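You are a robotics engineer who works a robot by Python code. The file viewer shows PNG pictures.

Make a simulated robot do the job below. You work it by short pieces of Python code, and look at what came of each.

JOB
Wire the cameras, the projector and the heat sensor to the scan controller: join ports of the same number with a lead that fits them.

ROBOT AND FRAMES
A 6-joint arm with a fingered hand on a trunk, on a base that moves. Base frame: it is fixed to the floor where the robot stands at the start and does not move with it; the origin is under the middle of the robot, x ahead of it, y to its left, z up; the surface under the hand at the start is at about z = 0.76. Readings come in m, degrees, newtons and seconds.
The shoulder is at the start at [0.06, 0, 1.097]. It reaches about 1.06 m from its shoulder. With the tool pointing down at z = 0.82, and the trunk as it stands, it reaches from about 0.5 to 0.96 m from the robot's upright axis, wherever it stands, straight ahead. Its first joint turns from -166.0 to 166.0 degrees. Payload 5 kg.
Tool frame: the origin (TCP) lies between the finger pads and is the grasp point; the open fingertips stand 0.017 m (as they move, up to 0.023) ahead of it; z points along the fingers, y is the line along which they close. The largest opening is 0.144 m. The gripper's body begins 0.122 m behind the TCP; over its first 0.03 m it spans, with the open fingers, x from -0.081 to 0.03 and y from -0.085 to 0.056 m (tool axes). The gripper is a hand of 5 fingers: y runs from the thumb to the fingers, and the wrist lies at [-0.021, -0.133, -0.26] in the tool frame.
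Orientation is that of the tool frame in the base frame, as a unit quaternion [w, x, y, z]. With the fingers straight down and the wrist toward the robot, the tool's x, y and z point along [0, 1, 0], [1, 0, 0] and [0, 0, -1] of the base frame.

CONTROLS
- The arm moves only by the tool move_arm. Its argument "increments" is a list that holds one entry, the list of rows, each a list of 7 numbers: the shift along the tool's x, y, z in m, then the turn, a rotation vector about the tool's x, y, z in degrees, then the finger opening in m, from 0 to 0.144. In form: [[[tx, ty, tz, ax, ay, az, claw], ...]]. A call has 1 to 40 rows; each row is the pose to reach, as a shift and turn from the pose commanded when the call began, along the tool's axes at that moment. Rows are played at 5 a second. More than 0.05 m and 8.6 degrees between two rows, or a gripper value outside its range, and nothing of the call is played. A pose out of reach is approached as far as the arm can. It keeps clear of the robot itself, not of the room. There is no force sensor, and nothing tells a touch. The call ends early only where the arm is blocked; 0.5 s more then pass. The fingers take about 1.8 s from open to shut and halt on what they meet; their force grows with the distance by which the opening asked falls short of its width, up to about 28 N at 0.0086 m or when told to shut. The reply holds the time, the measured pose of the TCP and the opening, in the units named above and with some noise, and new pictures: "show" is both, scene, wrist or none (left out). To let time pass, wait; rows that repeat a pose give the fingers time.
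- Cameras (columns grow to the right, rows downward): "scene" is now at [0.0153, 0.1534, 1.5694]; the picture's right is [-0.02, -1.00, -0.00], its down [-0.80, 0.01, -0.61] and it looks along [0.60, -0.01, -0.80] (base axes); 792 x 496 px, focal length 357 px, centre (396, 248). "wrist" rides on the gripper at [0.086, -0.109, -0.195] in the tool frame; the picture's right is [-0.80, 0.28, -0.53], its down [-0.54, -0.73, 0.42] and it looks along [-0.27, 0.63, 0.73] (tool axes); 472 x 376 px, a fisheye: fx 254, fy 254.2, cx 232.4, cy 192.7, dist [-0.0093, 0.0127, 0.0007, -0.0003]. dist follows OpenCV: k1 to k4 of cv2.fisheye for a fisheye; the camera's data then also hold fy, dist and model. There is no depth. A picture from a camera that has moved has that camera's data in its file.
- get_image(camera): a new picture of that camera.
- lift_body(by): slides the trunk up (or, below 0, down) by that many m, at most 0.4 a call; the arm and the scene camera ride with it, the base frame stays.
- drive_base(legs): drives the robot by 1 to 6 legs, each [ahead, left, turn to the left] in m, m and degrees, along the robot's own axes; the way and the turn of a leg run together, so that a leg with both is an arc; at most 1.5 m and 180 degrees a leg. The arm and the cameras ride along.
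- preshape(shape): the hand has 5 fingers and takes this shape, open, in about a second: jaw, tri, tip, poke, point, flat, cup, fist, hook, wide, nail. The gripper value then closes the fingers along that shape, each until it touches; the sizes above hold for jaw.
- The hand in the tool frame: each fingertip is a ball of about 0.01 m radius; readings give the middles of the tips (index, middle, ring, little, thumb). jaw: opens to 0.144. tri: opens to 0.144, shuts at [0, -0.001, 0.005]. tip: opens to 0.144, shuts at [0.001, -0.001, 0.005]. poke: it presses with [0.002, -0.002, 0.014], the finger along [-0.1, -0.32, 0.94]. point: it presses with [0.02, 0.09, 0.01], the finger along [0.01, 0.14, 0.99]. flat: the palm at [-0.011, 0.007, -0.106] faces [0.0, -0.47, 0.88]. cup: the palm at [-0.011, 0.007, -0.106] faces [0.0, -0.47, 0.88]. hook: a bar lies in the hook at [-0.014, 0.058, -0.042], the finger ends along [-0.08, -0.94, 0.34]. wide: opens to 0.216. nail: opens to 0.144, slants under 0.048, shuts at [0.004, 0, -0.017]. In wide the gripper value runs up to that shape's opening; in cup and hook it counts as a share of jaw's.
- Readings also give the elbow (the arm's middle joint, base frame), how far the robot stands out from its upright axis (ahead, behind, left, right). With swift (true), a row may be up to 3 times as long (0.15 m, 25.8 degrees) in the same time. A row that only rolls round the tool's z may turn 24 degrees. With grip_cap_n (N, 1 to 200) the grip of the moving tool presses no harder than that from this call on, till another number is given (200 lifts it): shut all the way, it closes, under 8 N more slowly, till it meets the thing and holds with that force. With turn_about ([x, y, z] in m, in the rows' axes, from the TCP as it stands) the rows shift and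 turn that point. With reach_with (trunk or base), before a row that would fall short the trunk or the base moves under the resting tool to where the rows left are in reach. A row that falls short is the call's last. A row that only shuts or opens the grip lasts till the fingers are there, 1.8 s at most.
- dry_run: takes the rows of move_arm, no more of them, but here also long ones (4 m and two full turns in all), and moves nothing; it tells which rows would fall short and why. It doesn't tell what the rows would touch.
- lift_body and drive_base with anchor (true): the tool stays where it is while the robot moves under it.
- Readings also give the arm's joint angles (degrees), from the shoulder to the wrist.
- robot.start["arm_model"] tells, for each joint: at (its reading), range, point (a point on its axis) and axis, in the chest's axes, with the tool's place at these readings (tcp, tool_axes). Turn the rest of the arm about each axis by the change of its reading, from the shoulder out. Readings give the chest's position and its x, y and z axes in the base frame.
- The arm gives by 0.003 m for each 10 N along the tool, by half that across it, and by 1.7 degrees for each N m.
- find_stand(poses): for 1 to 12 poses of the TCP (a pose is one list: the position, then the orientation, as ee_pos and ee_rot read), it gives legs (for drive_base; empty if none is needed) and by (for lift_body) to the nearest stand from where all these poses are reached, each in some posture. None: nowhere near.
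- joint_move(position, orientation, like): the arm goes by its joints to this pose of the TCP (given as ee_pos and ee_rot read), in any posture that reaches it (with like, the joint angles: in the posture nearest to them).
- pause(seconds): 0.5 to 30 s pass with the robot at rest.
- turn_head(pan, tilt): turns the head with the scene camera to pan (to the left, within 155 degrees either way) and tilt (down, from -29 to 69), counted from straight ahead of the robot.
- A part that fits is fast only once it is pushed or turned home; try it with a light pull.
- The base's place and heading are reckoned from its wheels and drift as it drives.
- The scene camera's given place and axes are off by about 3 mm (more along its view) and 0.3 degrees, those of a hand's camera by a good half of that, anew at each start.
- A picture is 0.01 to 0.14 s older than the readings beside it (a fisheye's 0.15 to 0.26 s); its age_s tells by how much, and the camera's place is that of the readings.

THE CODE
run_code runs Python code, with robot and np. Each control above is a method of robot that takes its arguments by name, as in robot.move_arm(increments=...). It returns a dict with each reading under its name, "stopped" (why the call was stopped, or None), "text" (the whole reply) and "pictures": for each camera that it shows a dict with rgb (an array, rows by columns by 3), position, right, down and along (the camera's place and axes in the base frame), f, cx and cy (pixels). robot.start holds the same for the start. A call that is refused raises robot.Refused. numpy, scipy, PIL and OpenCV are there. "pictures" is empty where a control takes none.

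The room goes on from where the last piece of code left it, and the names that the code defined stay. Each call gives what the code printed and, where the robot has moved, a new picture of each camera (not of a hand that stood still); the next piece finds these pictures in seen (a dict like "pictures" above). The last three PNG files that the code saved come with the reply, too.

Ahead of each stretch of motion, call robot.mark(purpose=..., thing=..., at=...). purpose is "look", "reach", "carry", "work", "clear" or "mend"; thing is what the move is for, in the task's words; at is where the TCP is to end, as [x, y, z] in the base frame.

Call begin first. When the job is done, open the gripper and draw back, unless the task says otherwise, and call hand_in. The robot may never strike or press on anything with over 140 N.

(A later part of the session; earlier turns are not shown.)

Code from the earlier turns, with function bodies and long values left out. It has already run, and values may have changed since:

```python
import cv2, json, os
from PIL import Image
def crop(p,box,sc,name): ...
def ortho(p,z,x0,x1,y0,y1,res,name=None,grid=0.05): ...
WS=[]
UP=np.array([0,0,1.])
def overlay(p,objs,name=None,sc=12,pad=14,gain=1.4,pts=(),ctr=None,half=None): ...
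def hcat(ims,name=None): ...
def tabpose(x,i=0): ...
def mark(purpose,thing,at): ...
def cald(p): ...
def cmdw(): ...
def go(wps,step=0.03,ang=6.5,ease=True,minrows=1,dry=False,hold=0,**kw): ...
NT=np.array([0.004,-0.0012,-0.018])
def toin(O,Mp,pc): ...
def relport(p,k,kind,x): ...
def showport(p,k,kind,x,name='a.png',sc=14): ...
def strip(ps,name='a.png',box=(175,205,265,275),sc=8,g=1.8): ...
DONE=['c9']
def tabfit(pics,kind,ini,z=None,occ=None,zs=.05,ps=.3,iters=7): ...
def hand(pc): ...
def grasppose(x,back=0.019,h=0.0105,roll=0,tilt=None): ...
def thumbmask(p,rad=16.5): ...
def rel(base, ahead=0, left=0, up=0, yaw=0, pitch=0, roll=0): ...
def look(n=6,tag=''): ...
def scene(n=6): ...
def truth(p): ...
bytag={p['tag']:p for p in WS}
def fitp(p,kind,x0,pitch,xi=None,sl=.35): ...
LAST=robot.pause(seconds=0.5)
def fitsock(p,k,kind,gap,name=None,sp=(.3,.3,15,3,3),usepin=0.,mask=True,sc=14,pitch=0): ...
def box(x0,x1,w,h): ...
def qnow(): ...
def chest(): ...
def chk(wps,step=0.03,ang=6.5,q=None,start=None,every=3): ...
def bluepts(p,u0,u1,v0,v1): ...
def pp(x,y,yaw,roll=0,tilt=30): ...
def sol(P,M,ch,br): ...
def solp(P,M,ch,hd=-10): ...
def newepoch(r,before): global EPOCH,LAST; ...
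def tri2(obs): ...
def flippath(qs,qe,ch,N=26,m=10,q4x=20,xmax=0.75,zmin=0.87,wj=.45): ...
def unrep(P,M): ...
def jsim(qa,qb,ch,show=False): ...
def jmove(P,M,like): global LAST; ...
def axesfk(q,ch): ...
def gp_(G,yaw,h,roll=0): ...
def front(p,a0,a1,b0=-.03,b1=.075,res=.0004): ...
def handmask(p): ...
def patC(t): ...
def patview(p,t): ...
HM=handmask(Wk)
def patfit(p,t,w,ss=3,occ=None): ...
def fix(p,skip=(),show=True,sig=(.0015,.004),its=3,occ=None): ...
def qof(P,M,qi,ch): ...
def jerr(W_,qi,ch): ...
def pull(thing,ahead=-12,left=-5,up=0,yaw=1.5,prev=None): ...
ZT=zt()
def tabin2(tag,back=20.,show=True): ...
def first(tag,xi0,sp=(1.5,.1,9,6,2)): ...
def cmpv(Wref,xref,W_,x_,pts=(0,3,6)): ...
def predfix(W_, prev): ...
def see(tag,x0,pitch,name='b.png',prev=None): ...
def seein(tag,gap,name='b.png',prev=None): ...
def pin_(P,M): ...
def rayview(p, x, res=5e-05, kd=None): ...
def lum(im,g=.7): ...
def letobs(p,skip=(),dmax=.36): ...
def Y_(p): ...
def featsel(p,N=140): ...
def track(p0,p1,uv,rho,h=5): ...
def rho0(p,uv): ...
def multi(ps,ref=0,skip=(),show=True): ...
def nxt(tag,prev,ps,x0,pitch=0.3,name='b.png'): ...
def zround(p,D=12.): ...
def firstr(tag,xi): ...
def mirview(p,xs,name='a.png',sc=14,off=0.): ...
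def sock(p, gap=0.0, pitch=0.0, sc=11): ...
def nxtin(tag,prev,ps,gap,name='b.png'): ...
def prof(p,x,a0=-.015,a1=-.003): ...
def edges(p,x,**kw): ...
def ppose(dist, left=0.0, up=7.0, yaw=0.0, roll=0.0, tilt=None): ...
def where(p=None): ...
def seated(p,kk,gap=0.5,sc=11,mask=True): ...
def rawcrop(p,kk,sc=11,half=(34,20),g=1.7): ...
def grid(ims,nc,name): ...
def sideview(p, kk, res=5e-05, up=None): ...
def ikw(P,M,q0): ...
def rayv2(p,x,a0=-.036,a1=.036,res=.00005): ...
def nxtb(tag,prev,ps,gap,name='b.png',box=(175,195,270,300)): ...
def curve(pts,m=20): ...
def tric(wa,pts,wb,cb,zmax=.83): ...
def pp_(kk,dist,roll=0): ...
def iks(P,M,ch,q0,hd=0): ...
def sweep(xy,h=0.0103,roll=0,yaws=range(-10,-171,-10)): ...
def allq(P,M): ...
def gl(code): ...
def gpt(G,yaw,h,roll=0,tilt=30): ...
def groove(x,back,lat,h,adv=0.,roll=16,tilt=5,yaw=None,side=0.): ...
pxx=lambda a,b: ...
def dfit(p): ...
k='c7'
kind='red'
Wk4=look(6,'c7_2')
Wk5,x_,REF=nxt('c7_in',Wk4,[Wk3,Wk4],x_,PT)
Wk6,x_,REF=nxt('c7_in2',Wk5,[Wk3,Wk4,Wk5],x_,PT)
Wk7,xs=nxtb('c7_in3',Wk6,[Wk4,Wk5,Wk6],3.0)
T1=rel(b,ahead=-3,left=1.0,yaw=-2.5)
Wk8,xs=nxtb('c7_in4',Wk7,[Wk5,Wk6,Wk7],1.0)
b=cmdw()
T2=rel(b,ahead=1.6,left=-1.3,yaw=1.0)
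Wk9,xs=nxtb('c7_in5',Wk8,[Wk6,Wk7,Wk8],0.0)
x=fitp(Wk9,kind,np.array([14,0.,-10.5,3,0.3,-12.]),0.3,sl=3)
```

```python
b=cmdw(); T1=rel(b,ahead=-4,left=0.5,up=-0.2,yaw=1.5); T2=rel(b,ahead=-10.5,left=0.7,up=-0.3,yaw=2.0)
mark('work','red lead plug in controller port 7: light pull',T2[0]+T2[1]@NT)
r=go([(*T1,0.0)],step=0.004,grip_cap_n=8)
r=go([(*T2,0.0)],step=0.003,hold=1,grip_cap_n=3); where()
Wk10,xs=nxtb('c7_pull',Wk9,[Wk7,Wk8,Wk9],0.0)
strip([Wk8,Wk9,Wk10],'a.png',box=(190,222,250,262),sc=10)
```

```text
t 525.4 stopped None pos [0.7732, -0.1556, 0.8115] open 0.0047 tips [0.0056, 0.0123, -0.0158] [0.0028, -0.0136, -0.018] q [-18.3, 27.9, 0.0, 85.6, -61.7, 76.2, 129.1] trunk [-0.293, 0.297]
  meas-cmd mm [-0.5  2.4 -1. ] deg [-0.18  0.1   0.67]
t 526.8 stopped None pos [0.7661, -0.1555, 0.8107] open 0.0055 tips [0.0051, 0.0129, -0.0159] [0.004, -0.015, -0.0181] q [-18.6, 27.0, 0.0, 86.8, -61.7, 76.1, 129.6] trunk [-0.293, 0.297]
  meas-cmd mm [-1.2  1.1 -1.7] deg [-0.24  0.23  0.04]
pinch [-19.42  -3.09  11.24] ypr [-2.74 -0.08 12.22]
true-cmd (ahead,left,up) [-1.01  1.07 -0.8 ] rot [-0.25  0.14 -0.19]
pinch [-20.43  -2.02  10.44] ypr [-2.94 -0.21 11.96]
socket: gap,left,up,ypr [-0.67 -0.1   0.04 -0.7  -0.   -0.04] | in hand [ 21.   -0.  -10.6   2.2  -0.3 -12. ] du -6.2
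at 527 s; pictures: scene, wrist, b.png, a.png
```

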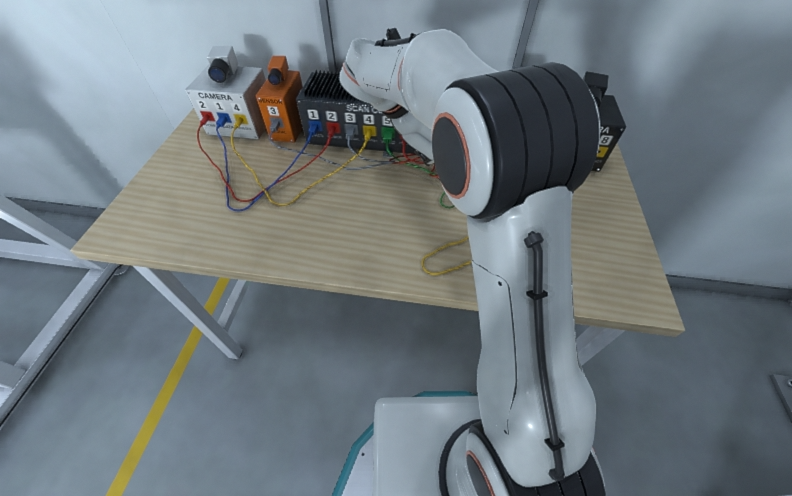

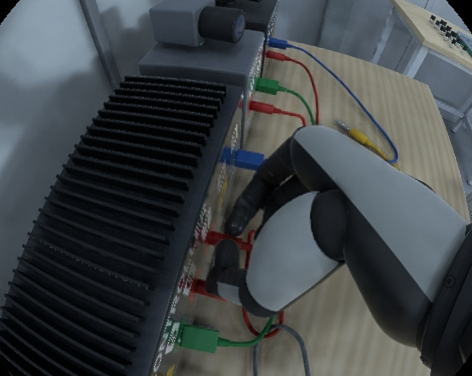

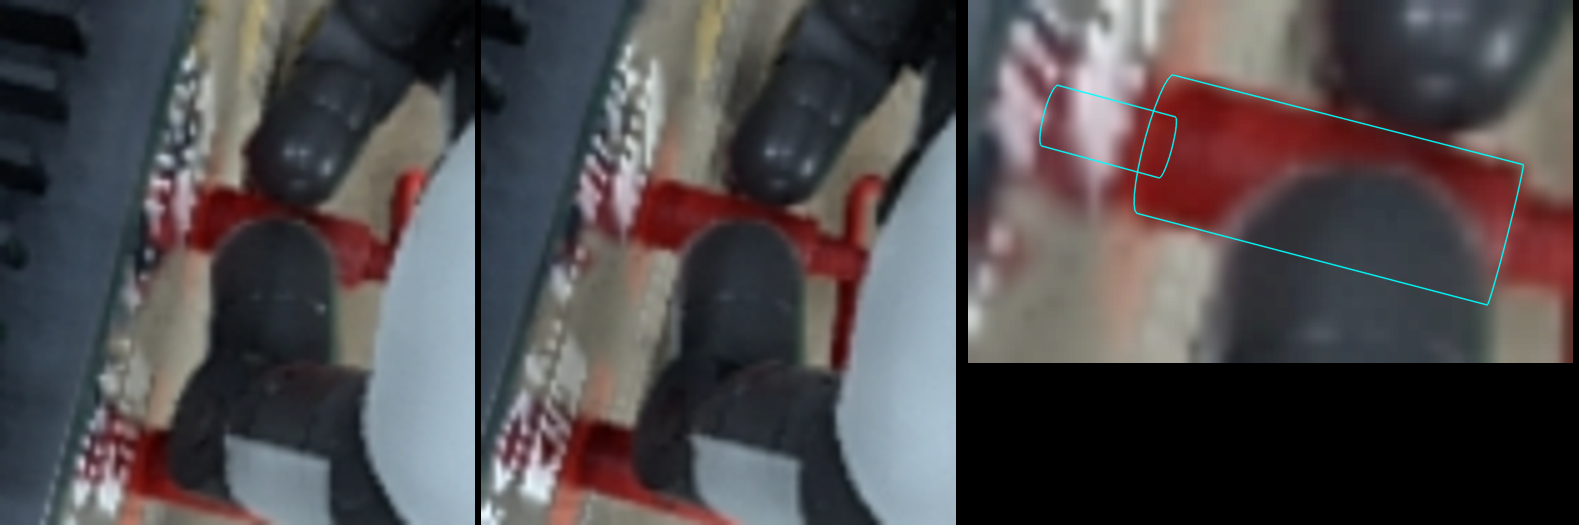

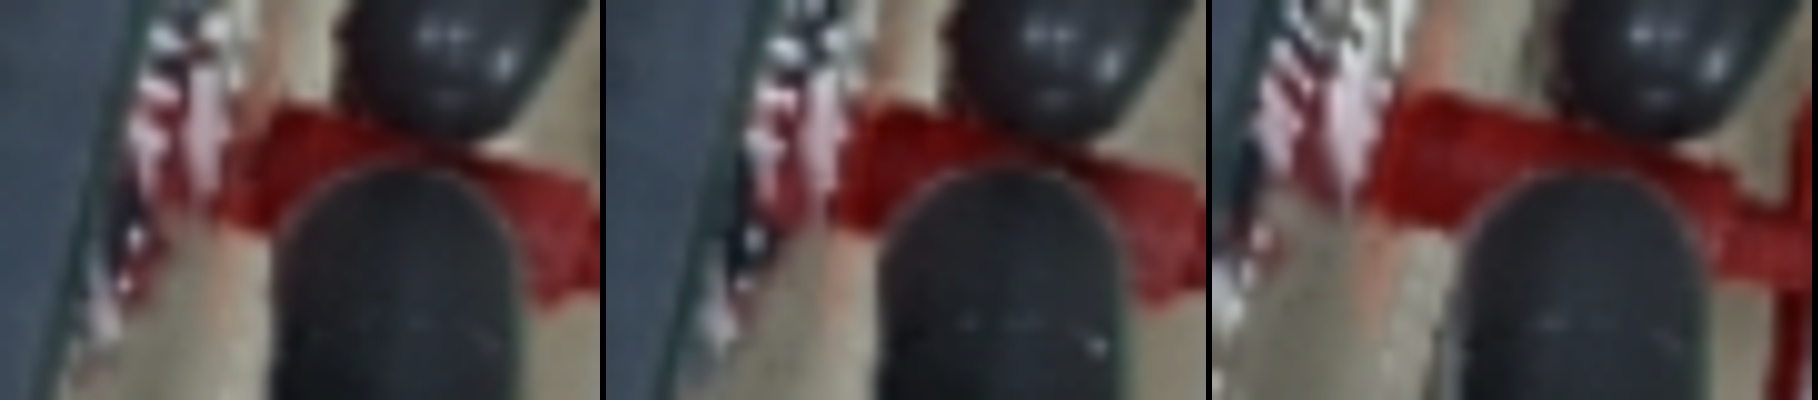

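```python
DONE.append('c7')
b=cmdw(); T0=rel(b,ahead=0.5); T1=rel(b,ahead=0.5,up=28,left=-5); T2=rel(b,ahead=-25,up=62,left=-20,roll=-5)
mark('clear','red lead plug in controller port 7',T2[0]+T2[1]@NT)
r=go([(*T0,0.011)],grip_cap_n=200)
r=go([(*T1,0.011,0.012),(*T2,0.014,0.025)]); where()
Wy0=look(6,'y_0'); Wy0['dp']=np.zeros(6); fix(Wy0); truth(Wy0); Sy0=scene(6)
crop(Wy0,(200,20,472,300),5,'a.png')
```

```text
t 527.9 stopped None pos [0.7663, -0.1547, 0.8113] open 0.0106 tips [0.0046, 0.0169, -0.0148] [0.0031, -0.0166, -0.016] q [-18.5, 27.1, 0.0, 86.7, -61.8, 76.2, 129.6] trunk [-0.293, 0.297]
  meas-cmd mm [-1.5  2.  -1.1] deg [-0.24  0.23  0.04]
t 529.7 stopped None pos [0.7372, -0.1703, 0.8738] open 0.0123 tips [0.0045, 0.0168, -0.0145] [0.0031, -0.0176, -0.0169] q [-19.6, 20.7, 0.0, 88.4, -67.3, 84.4, 123.4] trunk [-0.293, 0.297]
  meas-cmd mm [-1.7  3.  -0.5] deg [ 0.08 -0.04  0.47]
pinch [-44.42 -23.09  73.24] ypr [-2.74  0.16  7.23]
fix y_0 11 dp [-0.49 -0.24  0.95] [-0.21 -0.05  0.26] pinch sd [0.07 0.05 0.15] px rms 0.02 [('Tp0', [0.5, -0.7], np.float64(0.39))]
true-cmd (ahead,left,up) [-0.78  1.6  -1.46] rot [ 0.3  -0.12  0.19]
at 530 s; pictures: scene, wrist, a.png
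```

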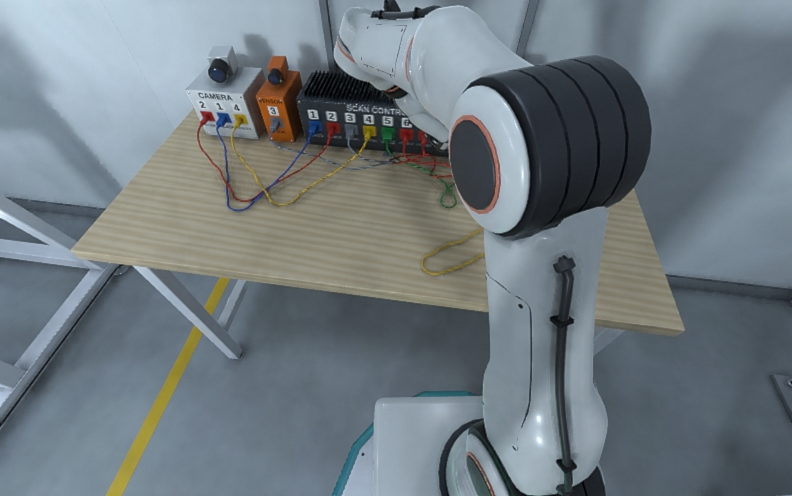

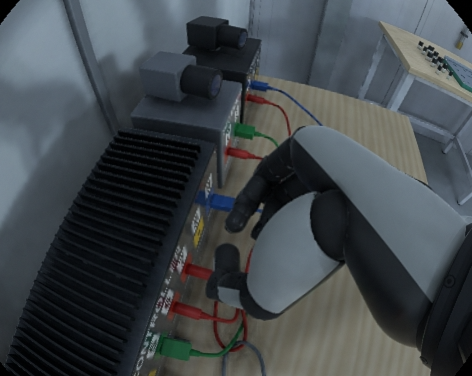

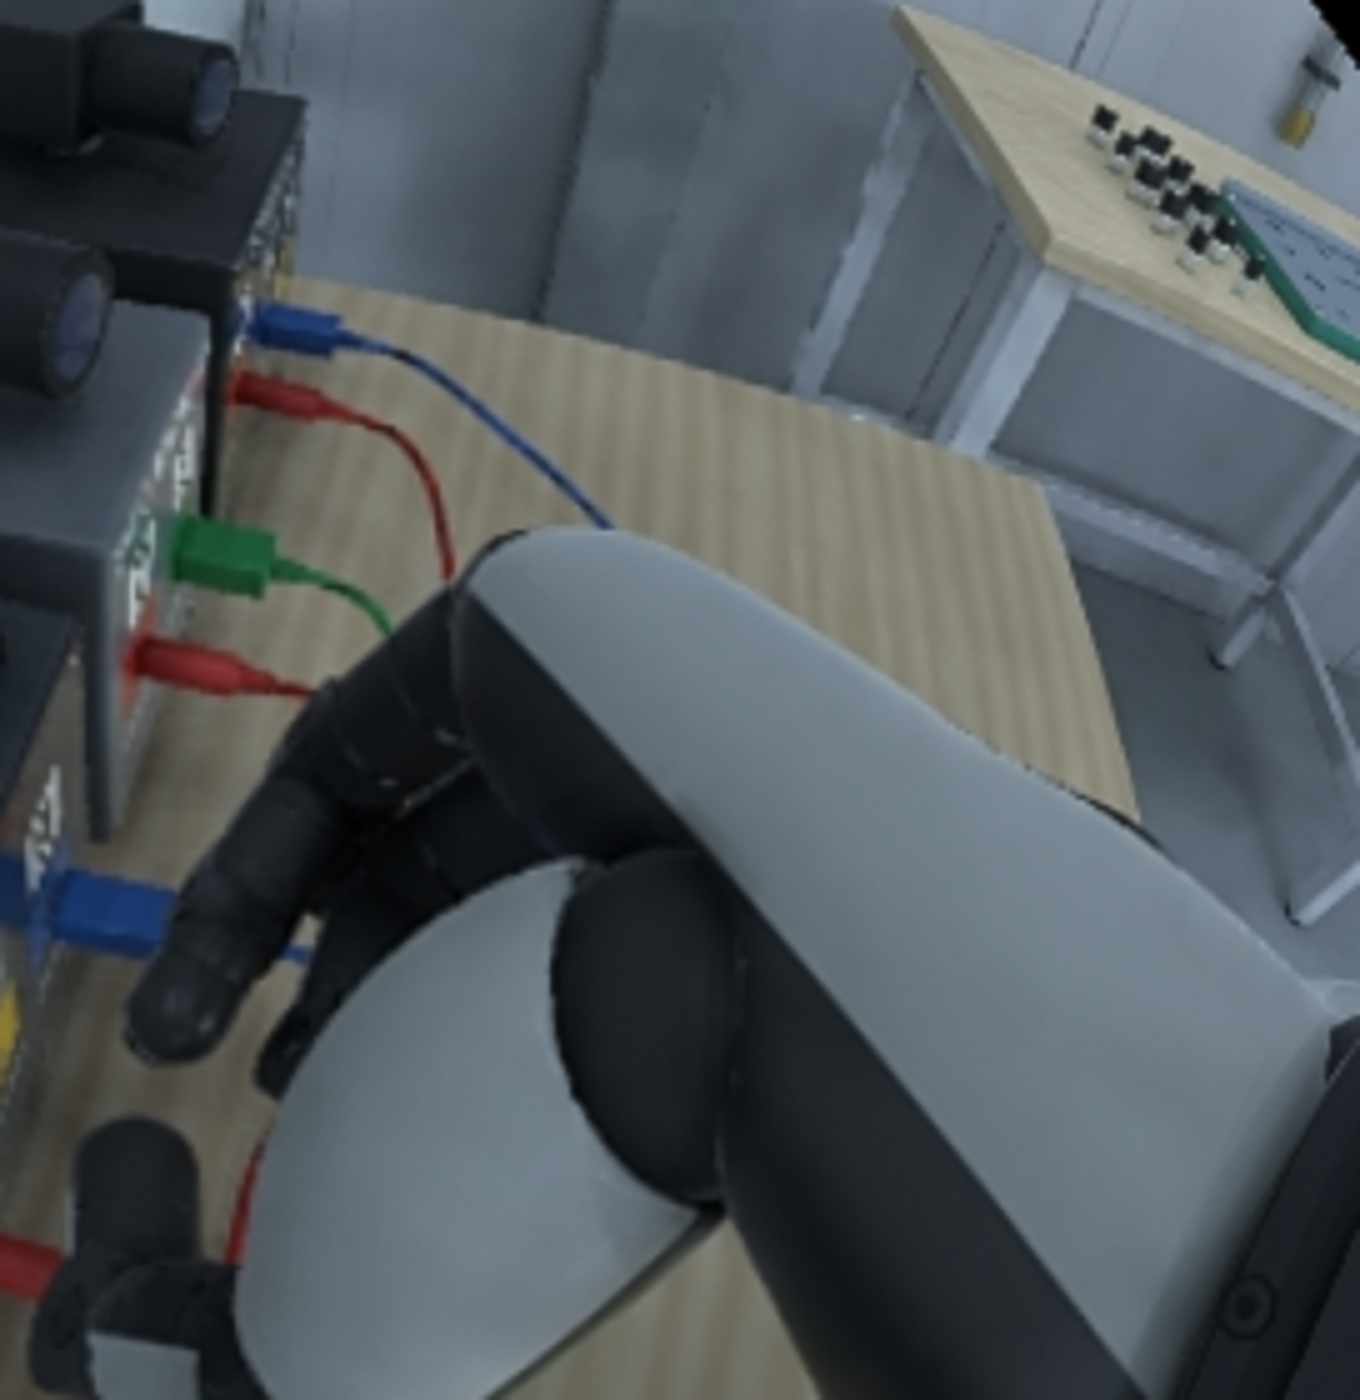

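```python
ims=[ortho(cald(p),ZT+0.006,0.42,0.76,-0.52,-0.18,0.0005) for p in (Wk9,bytag['c7_15'])]
hcat(ims,'a.png')
for t in ['r3a_pre','r3a_down','r3a_shut']:
    print(t, hand(cald(bytag[t]))[0].round(3))
ims=[ortho(cald(bytag[t]),ZT+0.006,0.38,0.80,-0.52,-0.10,0.0005) for t in ('r3a_pre','r3a_shut')]
hcat(ims,'b.png')
```

```text
r3a_pre [ 0.551 -0.037  0.777]
r3a_down [ 0.543 -0.044  0.756]
r3a_shut [ 0.545 -0.044  0.755]
at 530 s; pictures: a.png, b.png
```

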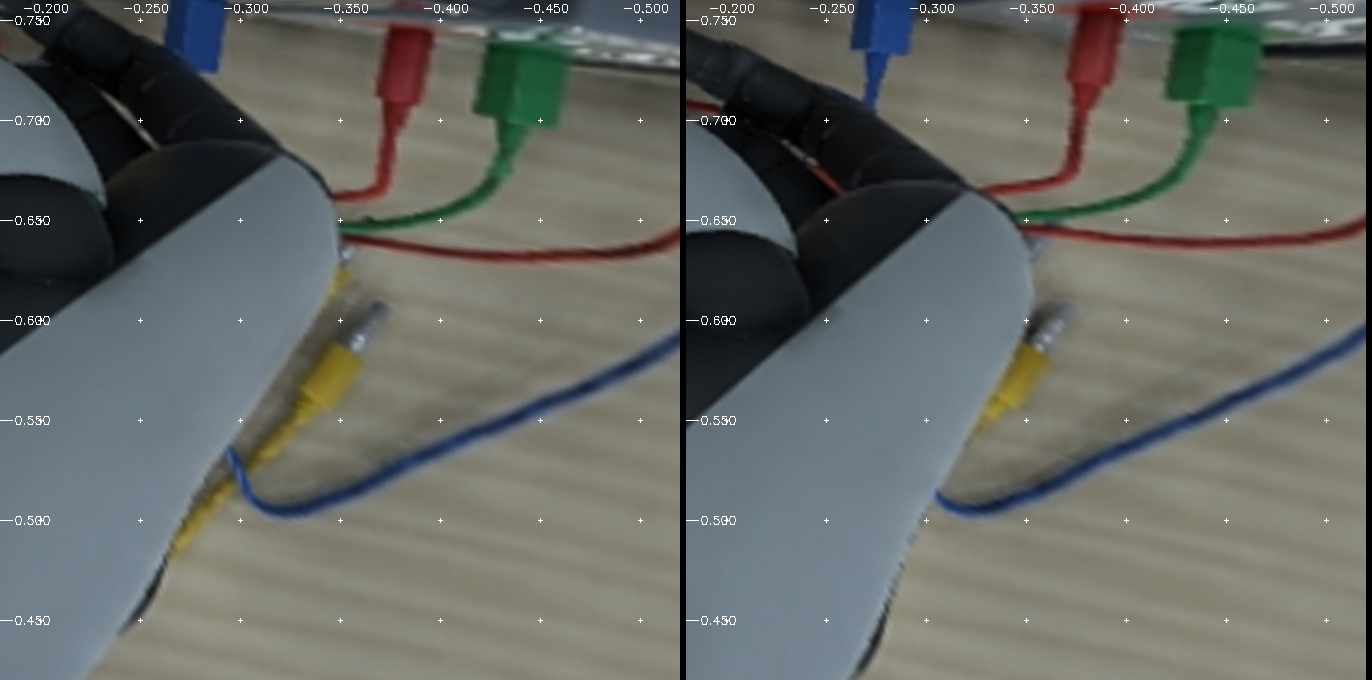

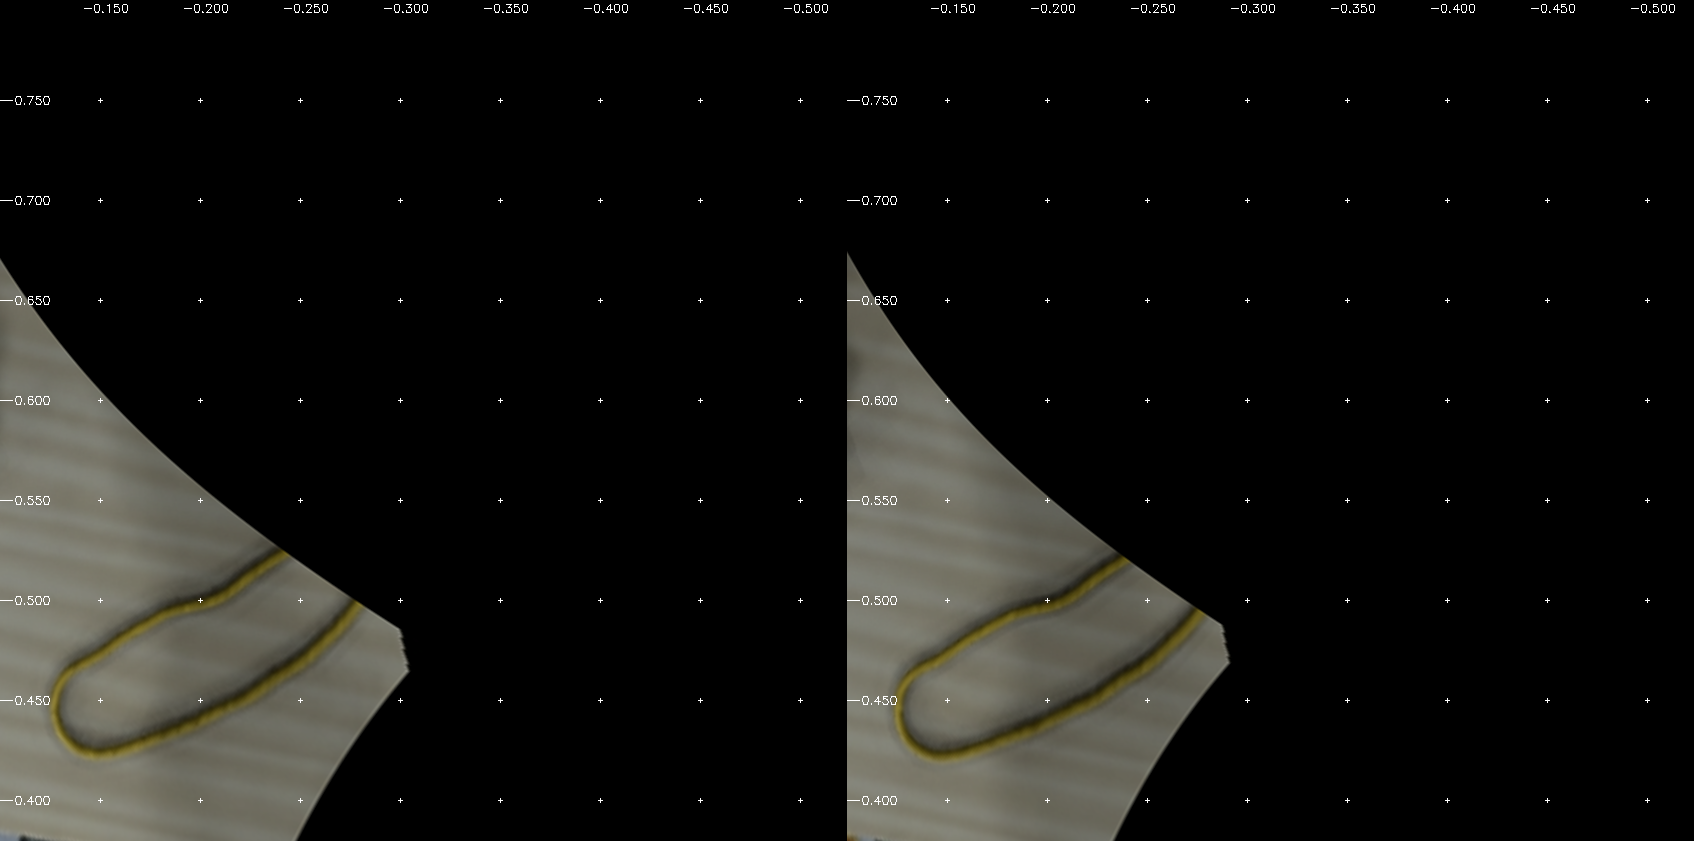

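```python
kind='yellow'; k='c8'
xb=np.array([622,-345,766,-38,0.]); 
Ph=grasppose(xb,back=0.036,h=0.045,roll=3)
Pm=gp_((0.64,-0.255),-24,0.11,4)
wps=[(*Pm,0.016,0.035),(*Ph,0.016,0.025)]
chk(wps)
mark('reach','yellow lead plug (far one)',Ph[0]+Ph[1]@NT)
r=go(wps,hold=1)
Wy1=look(6,'yb_pre'); Wy1['dp']=np.zeros(6); fix(Wy1); truth(Wy1); Sy1=scene(6)
crop(Wy1,(120,120,330,330),6,'a.png')
ortho(cald(Wy1),ZT+0.006,0.48,0.76,-0.48,-0.20,0.0003,'b.png');
```

```text
0 [ 0.727 -0.176  0.874] [-19.  20.   0.  90. -68.  85. 124.] 
3 [ 0.661 -0.239  0.859] [-16.  12.   0. 103. -70.  86. 130.] 
6 [ 0.621 -0.288  0.833] [-13.  11.   0. 109. -71.  86. 137.] 
9 [ 0.599 -0.323  0.792] [ -9.  14.   0. 112. -70.  85. 144.] 
10 [ 0.598 -0.326  0.787] [ -9.  14.   0. 112. -70.  85. 145.] 
rows 11 max joint step 4.9
t 532.3 stopped None pos [0.5971, -0.3333, 0.7894] open 0.0139 tips [0.0042, 0.0185, -0.0149] [0.0027, -0.0191, -0.0173] q [-9.4, 13.6, 0.0, 112.2, -70.2, 85.0, 144.6] trunk [-0.293, 0.297]
  meas-cmd mm [-0.1 -0.3  2.2] deg [ 0.11 -0.05  0.46]
fix yb_pre 7 dp [ 0.36  0.56 -0.94] [-0.03  0.12  0.11] pinch sd [0.14 0.07 0.27] px rms 0.00 []
true-cmd (ahead,left,up) [-1.57 -0.6   1.79] rot [0.03 0.12 0.39]
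at 532 s; pictures: scene, wrist, a.png, b.png
```

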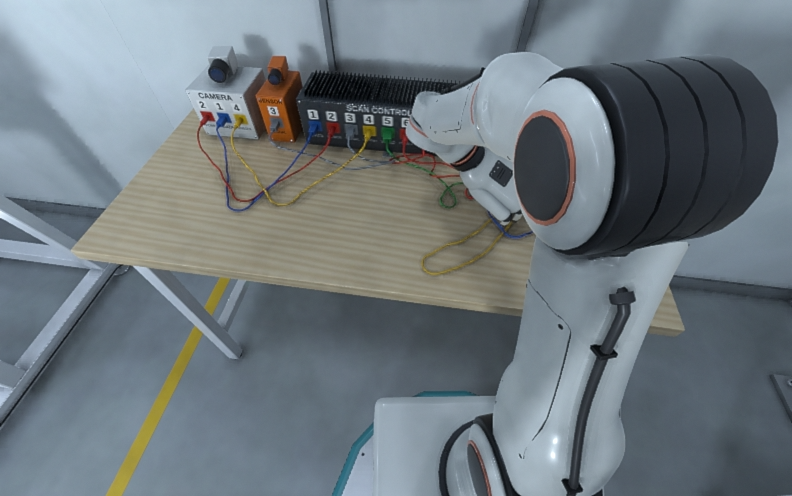

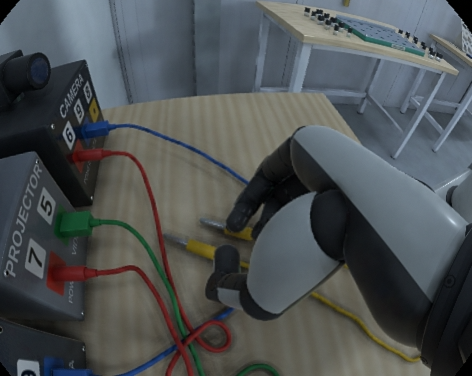

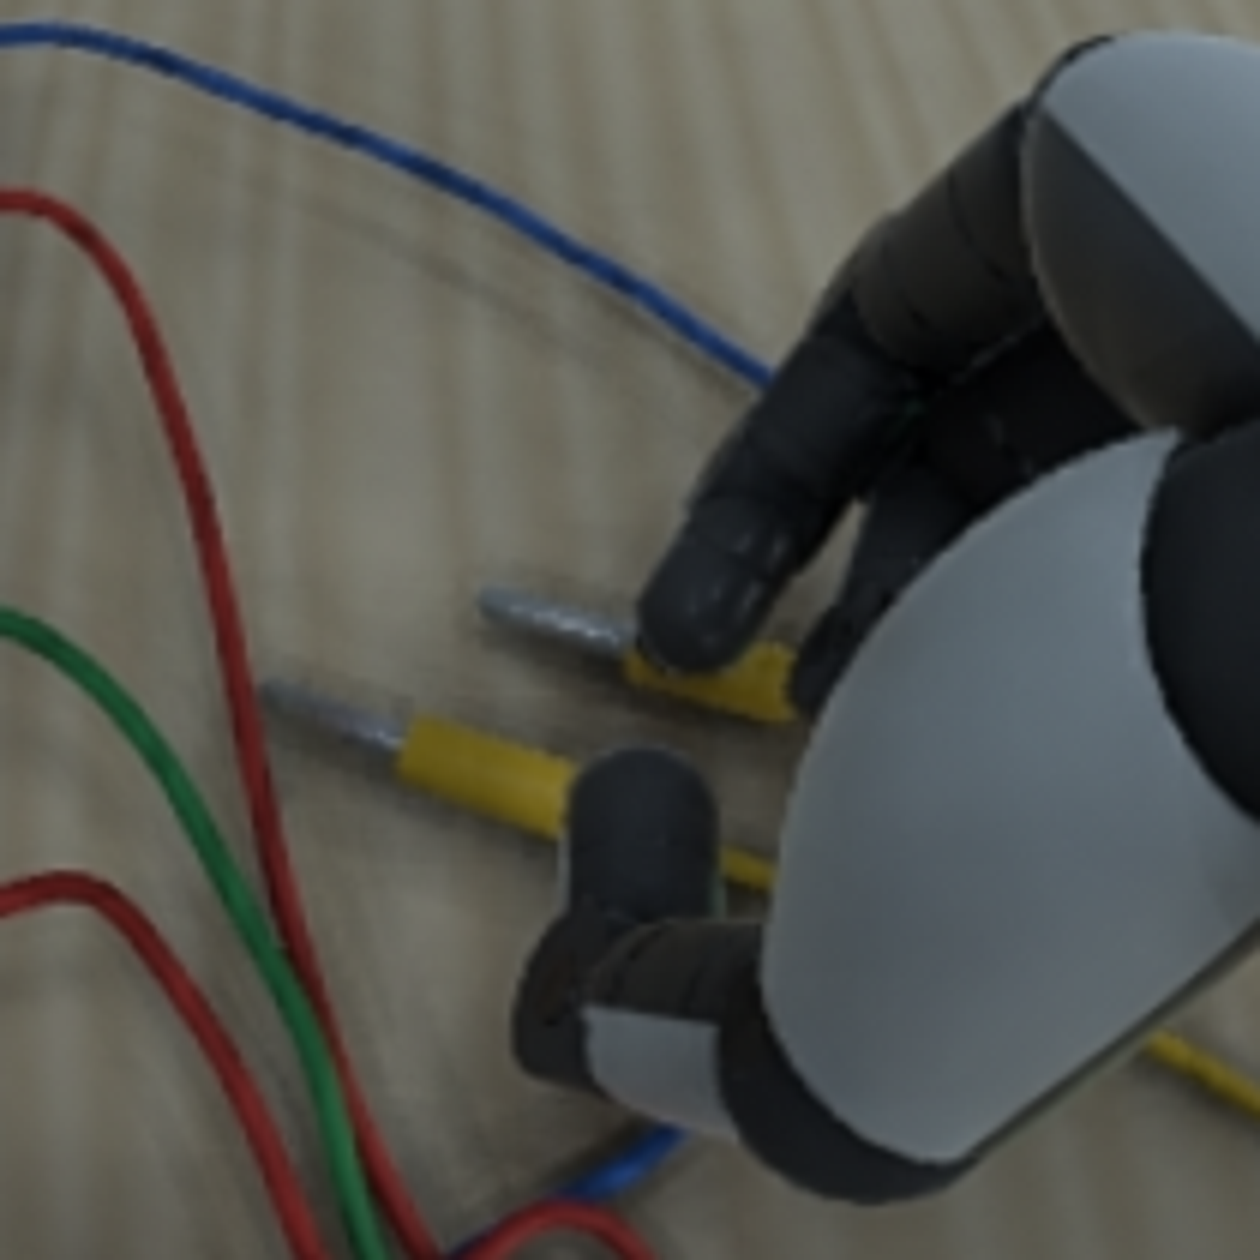

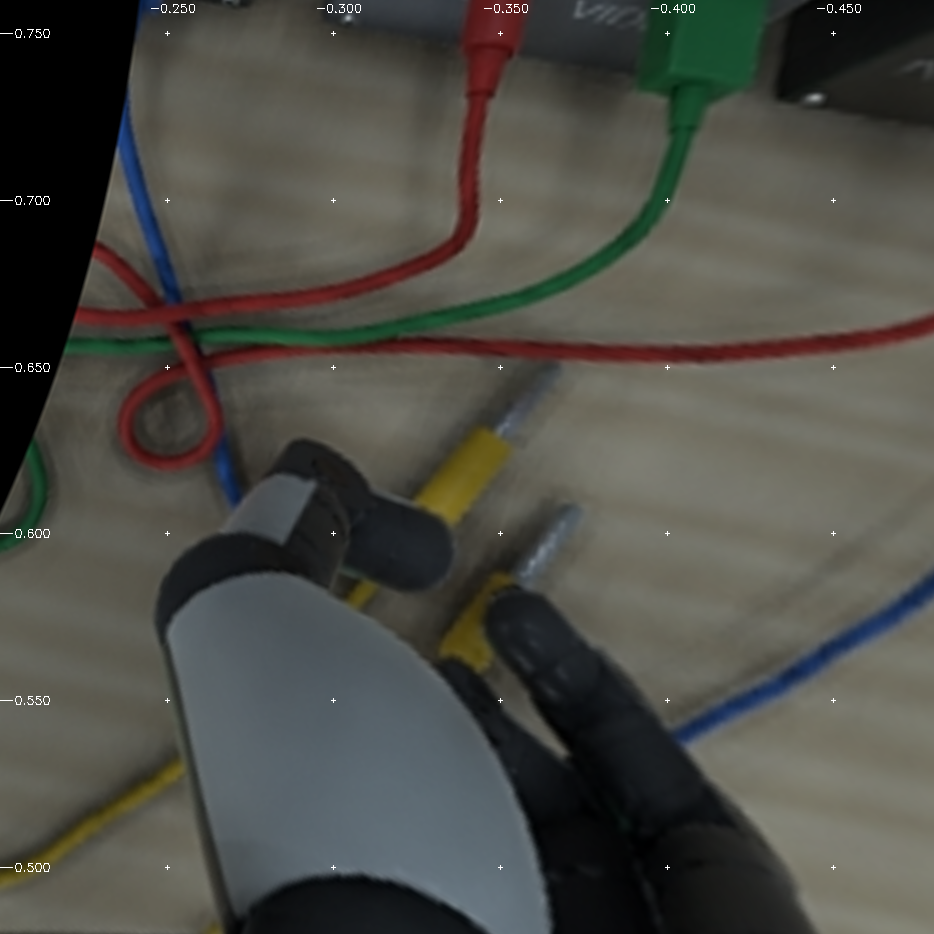

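```python
w=cald(Wy1); occ=[thumbmask(Wy1)|HM]
xb=tabfit([w],'yellow',[628,-348,-40],occ=[thumbmask(Wy1)])
xa=tabfit([w],'yellow',[585,-354,-39],occ=occ)
overlay(w,[('yellow',*tabpose(xb)),('yellow',*tabpose(xa))],'a.png',sc=12,pad=8,gain=1.8);
print([t for t in bytag if 'y' in t or t.startswith('d4') or t.startswith('c4')])
```

```text
yellow table pose [ 628.09 -348.08  765.92  -40.03   -0.16] sd [0.05 0.06 0.05 0.18 0.3 ] rms 0.46
yellow table pose [ 583.27 -356.49  765.92  -35.61   -0.01] sd [0.3  0.25 0.05 0.76 0.3 ] rms 0.42
['pre_gya', 'slide_gya', 'slide_gya2', 'slide2_gya', 'shut_gya', 'lift_gya', 'set_gya', 'down_gya', 'shut2_gya', 'down2_gya', 'shut3_gya', 'down3_gya', 'shut4_gya', 'gyb_pre', 'gyb_down', 'gyb_shut', 'gyb_lift', 'gyb_mid', 'gyb_down2', 'gyb_find', 'gyb_find2', 'gyb_shut2', 'gyb_full', 'c4up', 'y_lift', 'y_lift2', 'y_down', 'y_0', 'yb_pre']
at 532 s; pictures: a.png
```

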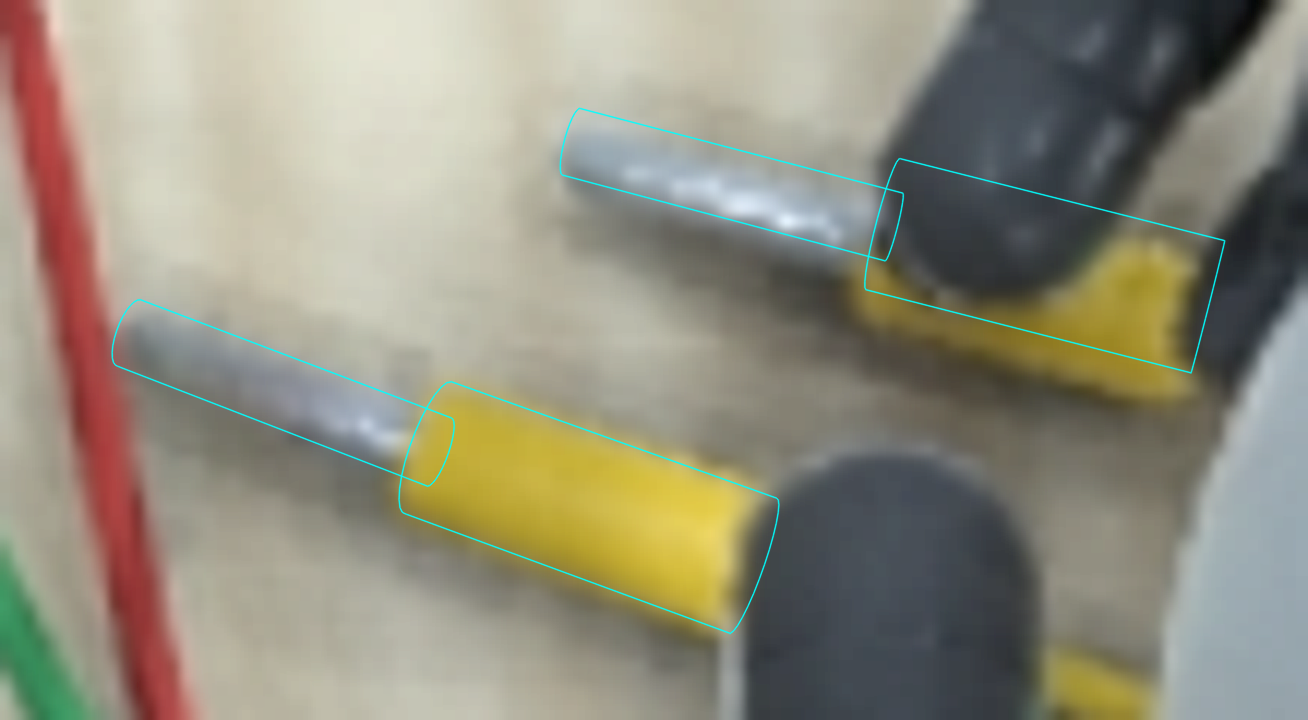

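```python
d=truth(Wy1); off=np.array([d[0],d[1],0])*0.8
G=grasppose(xb,back=0.0235,h=0.0105,roll=3); G=(G[0]-off,G[1])
G1=grasppose(xb,back=0.0245,h=0.026,roll=3); G1=(G1[0]-off,G1[1])
mark('reach','yellow lead plug (far one)',G[0]+G[1]@NT)
r=go([(*G1,0.018,0.012),(*G,0.018,0.008)],hold=1)
Wy2=look(6,'yb_down'); Wy2['dp']=Wy1['dp'].copy(); fix(Wy2); truth(Wy2)
w=cald(Wy2); xb2=tabfit([w],'yellow',xb[[0,1,3]],occ=[thumbmask(Wy2)])
print('in hand',toin(*tabpose(xb2),w).round(2))
overlay(w,[('yellow',*tabpose(xb2))],'a.png',sc=10,pad=28,gain=1.8);
```

```text
true-cmd (ahead,left,up) [-1.57 -0.6   1.79] rot [0.03 0.12 0.39]
t 534.0 stopped None pos [0.6175, -0.343, 0.7602] open 0.0178 tips [0.0057, 0.0172, -0.0178] [0.0022, -0.0199, -0.0171] q [-8.2, 19.9, 0.0, 108.4, -70.7, 83.9, 147.2] trunk [-0.293, 0.297]
  meas-cmd mm [2.7 0.1 7.5] deg [-0.63  0.38  0.76]
(settled after 19 pictures)
fix yb_down 9 dp [-0.44 -0.12 -0.16] [-0.02  0.08 -0.03] pinch sd [0.13 0.07 0.19] px rms 0.01 []
true-cmd (ahead,left,up) [0.65 0.74 8.38] rot [-0.77  0.51  0.75]
yellow table pose [ 627.94 -348.09  765.92  -39.33    0.33] sd [0.05 0.05 0.05 0.21 0.35] rms 0.58
in hand [ 22.33  -2.86 -12.82  -0.04   0.39  -2.08]
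at 545 s; pictures: scene, wrist, a.png
```

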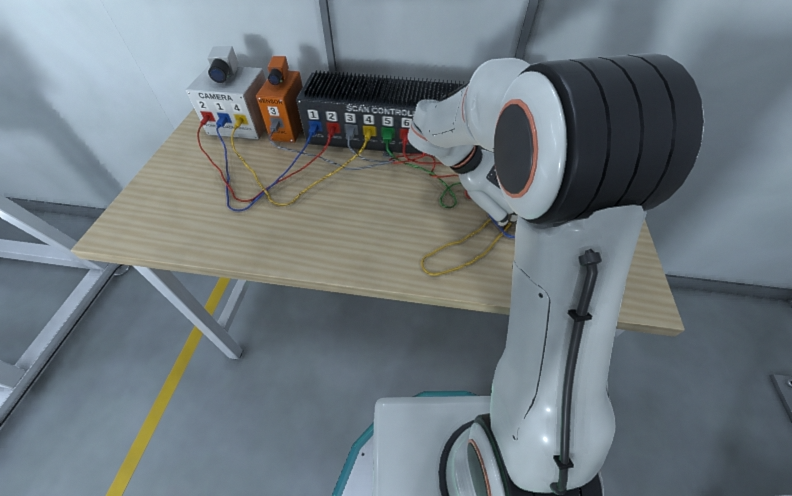

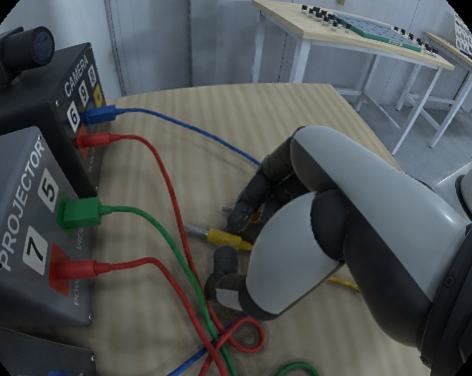

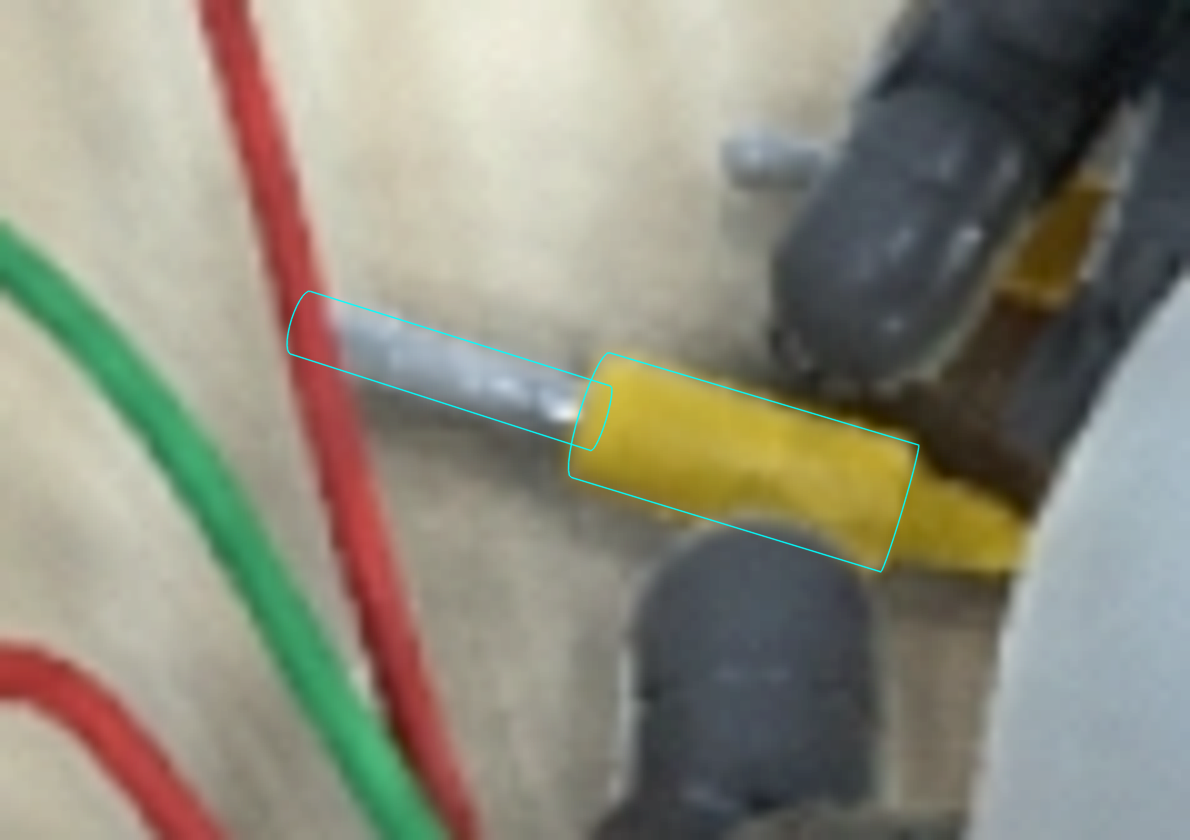

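```python
im=ortho(w,ZT+0.006,0.55,0.67,-0.40,-0.28,0.00012,None,grid=0.02)
im=np.clip(im*1.7,0,255).astype(np.uint8)
def topx(X): return (int((-0.28-X[1])/0.00012),int((0.67-X[0])/0.00012))
P_,M_=hand(w)
for i in (0,4):
    X=P_+M_@Wy2['tips'][i]; cv2.circle(im,topx(X),int(0.01/0.00012),(0,255,255),1); print(X.round(4))
for x_ in (xb2,np.array([585,-354,766,-39,0.])):
    O,Mp=tabpose(x_); cv2.line(im,topx(O-Mp[:,0]*.03),topx(O+Mp[:,0]*.0295),(255,0,255),1); cv2.circle(im,topx(O),4,(255,0,255),1)
Image.fromarray(im).save('a.png')
print(Wy1['tips'][[0,4]],Wy2['tips'][[0,4]], LAST['fingertips'])
```

```text
[ 0.6017 -0.3473  0.7787]
[ 0.6232 -0.3169  0.7777]
[[ 0.0042  0.0185 -0.0149]
 [ 0.0027 -0.0191 -0.0173]] [[ 0.0057  0.0172 -0.0178]
 [ 0.0022 -0.0199 -0.0171]] [[0.0057, 0.0172, -0.0178], [-0.0119, -0.0047, -0.0671], [-0.0365, -0.0099, -0.0783], [-0.0507, -0.011, -0.0879], [0.0022, -0.0199, -0.0171]]
at 545 s; pictures: a.png
```

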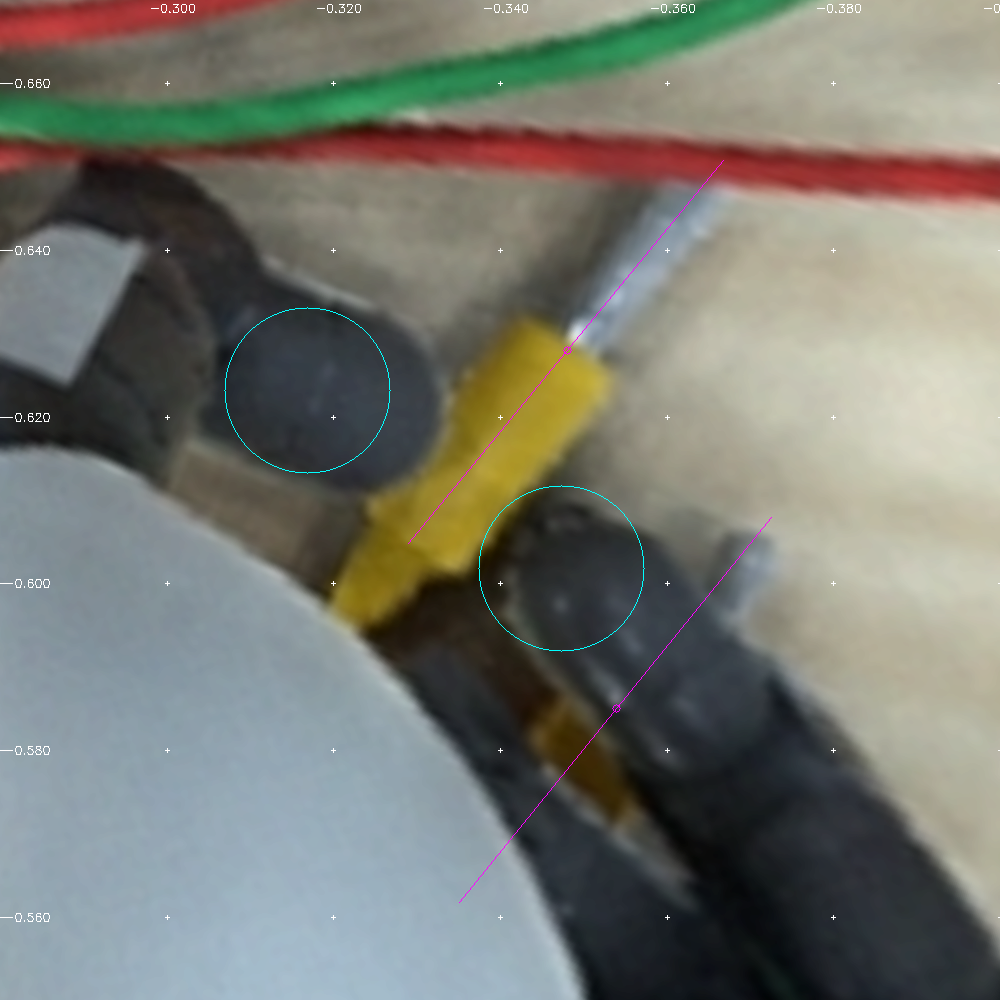

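```python
O,Mp=tabpose(xb2); b=cmdw(); sh=-Mp[:,1]*0.0027-Mp[:,0]*0.001; sh[2]=0
mark('mend','yellow lead plug (far one)',b[0]+sh+b[1]@NT)
r=go([(b[0]+UP*0.009+sh*0.4,b[1],0.021,0.006),(b[0]+UP*0.009+sh,b[1],0.021,0.006),(b[0]+sh+UP*0.0003,b[1],0.021,0.005)],hold=1)
Wy3=look(6,'yb_down2'); Wy3['dp']=Wy2['dp'].copy(); fix(Wy3); truth(Wy3)
w=cald(Wy3); xb3=tabfit([w],'yellow',xb2[[0,1,3]],occ=[thumbmask(Wy3)])
print('in hand',toin(*tabpose(xb3),w).round(2))
overlay(w,[('yellow',*tabpose(xb3))],'a.png',sc=10,pad=28,gain=1.8);
```

```text
t 547.1 stopped None pos [0.6126, -0.3443, 0.7606] open 0.0217 tips [0.0034, 0.0205, -0.0163] [0.0033, -0.0215, -0.0169] q [-8.2, 19.6, 0.0, 108.8, -70.8, 84.3, 146.9] trunk [-0.293, 0.297]
  meas-cmd mm [0.3 0.3 7.6] deg [-0.72  0.77  0.68]
(settled after 8 pictures)
fix yb_down2 9 dp [ 0.5  -1.11 -1.4 ] [0.02 0.06 0.14] pinch sd [0.13 0.07 0.19] px rms 0.01 []
true-cmd (ahead,left,up) [0.13 0.47 7.41] rot [-0.85  0.58  0.5 ]
yellow table pose [ 625.8  -347.65  765.92  -43.48   -0.15] sd [0.04 0.05 0.05 0.19 0.29] rms 0.46
in hand [ 21.78   0.95 -12.1   -3.96   0.07  -1.96]
at 551 s; pictures: scene, wrist, a.png
```

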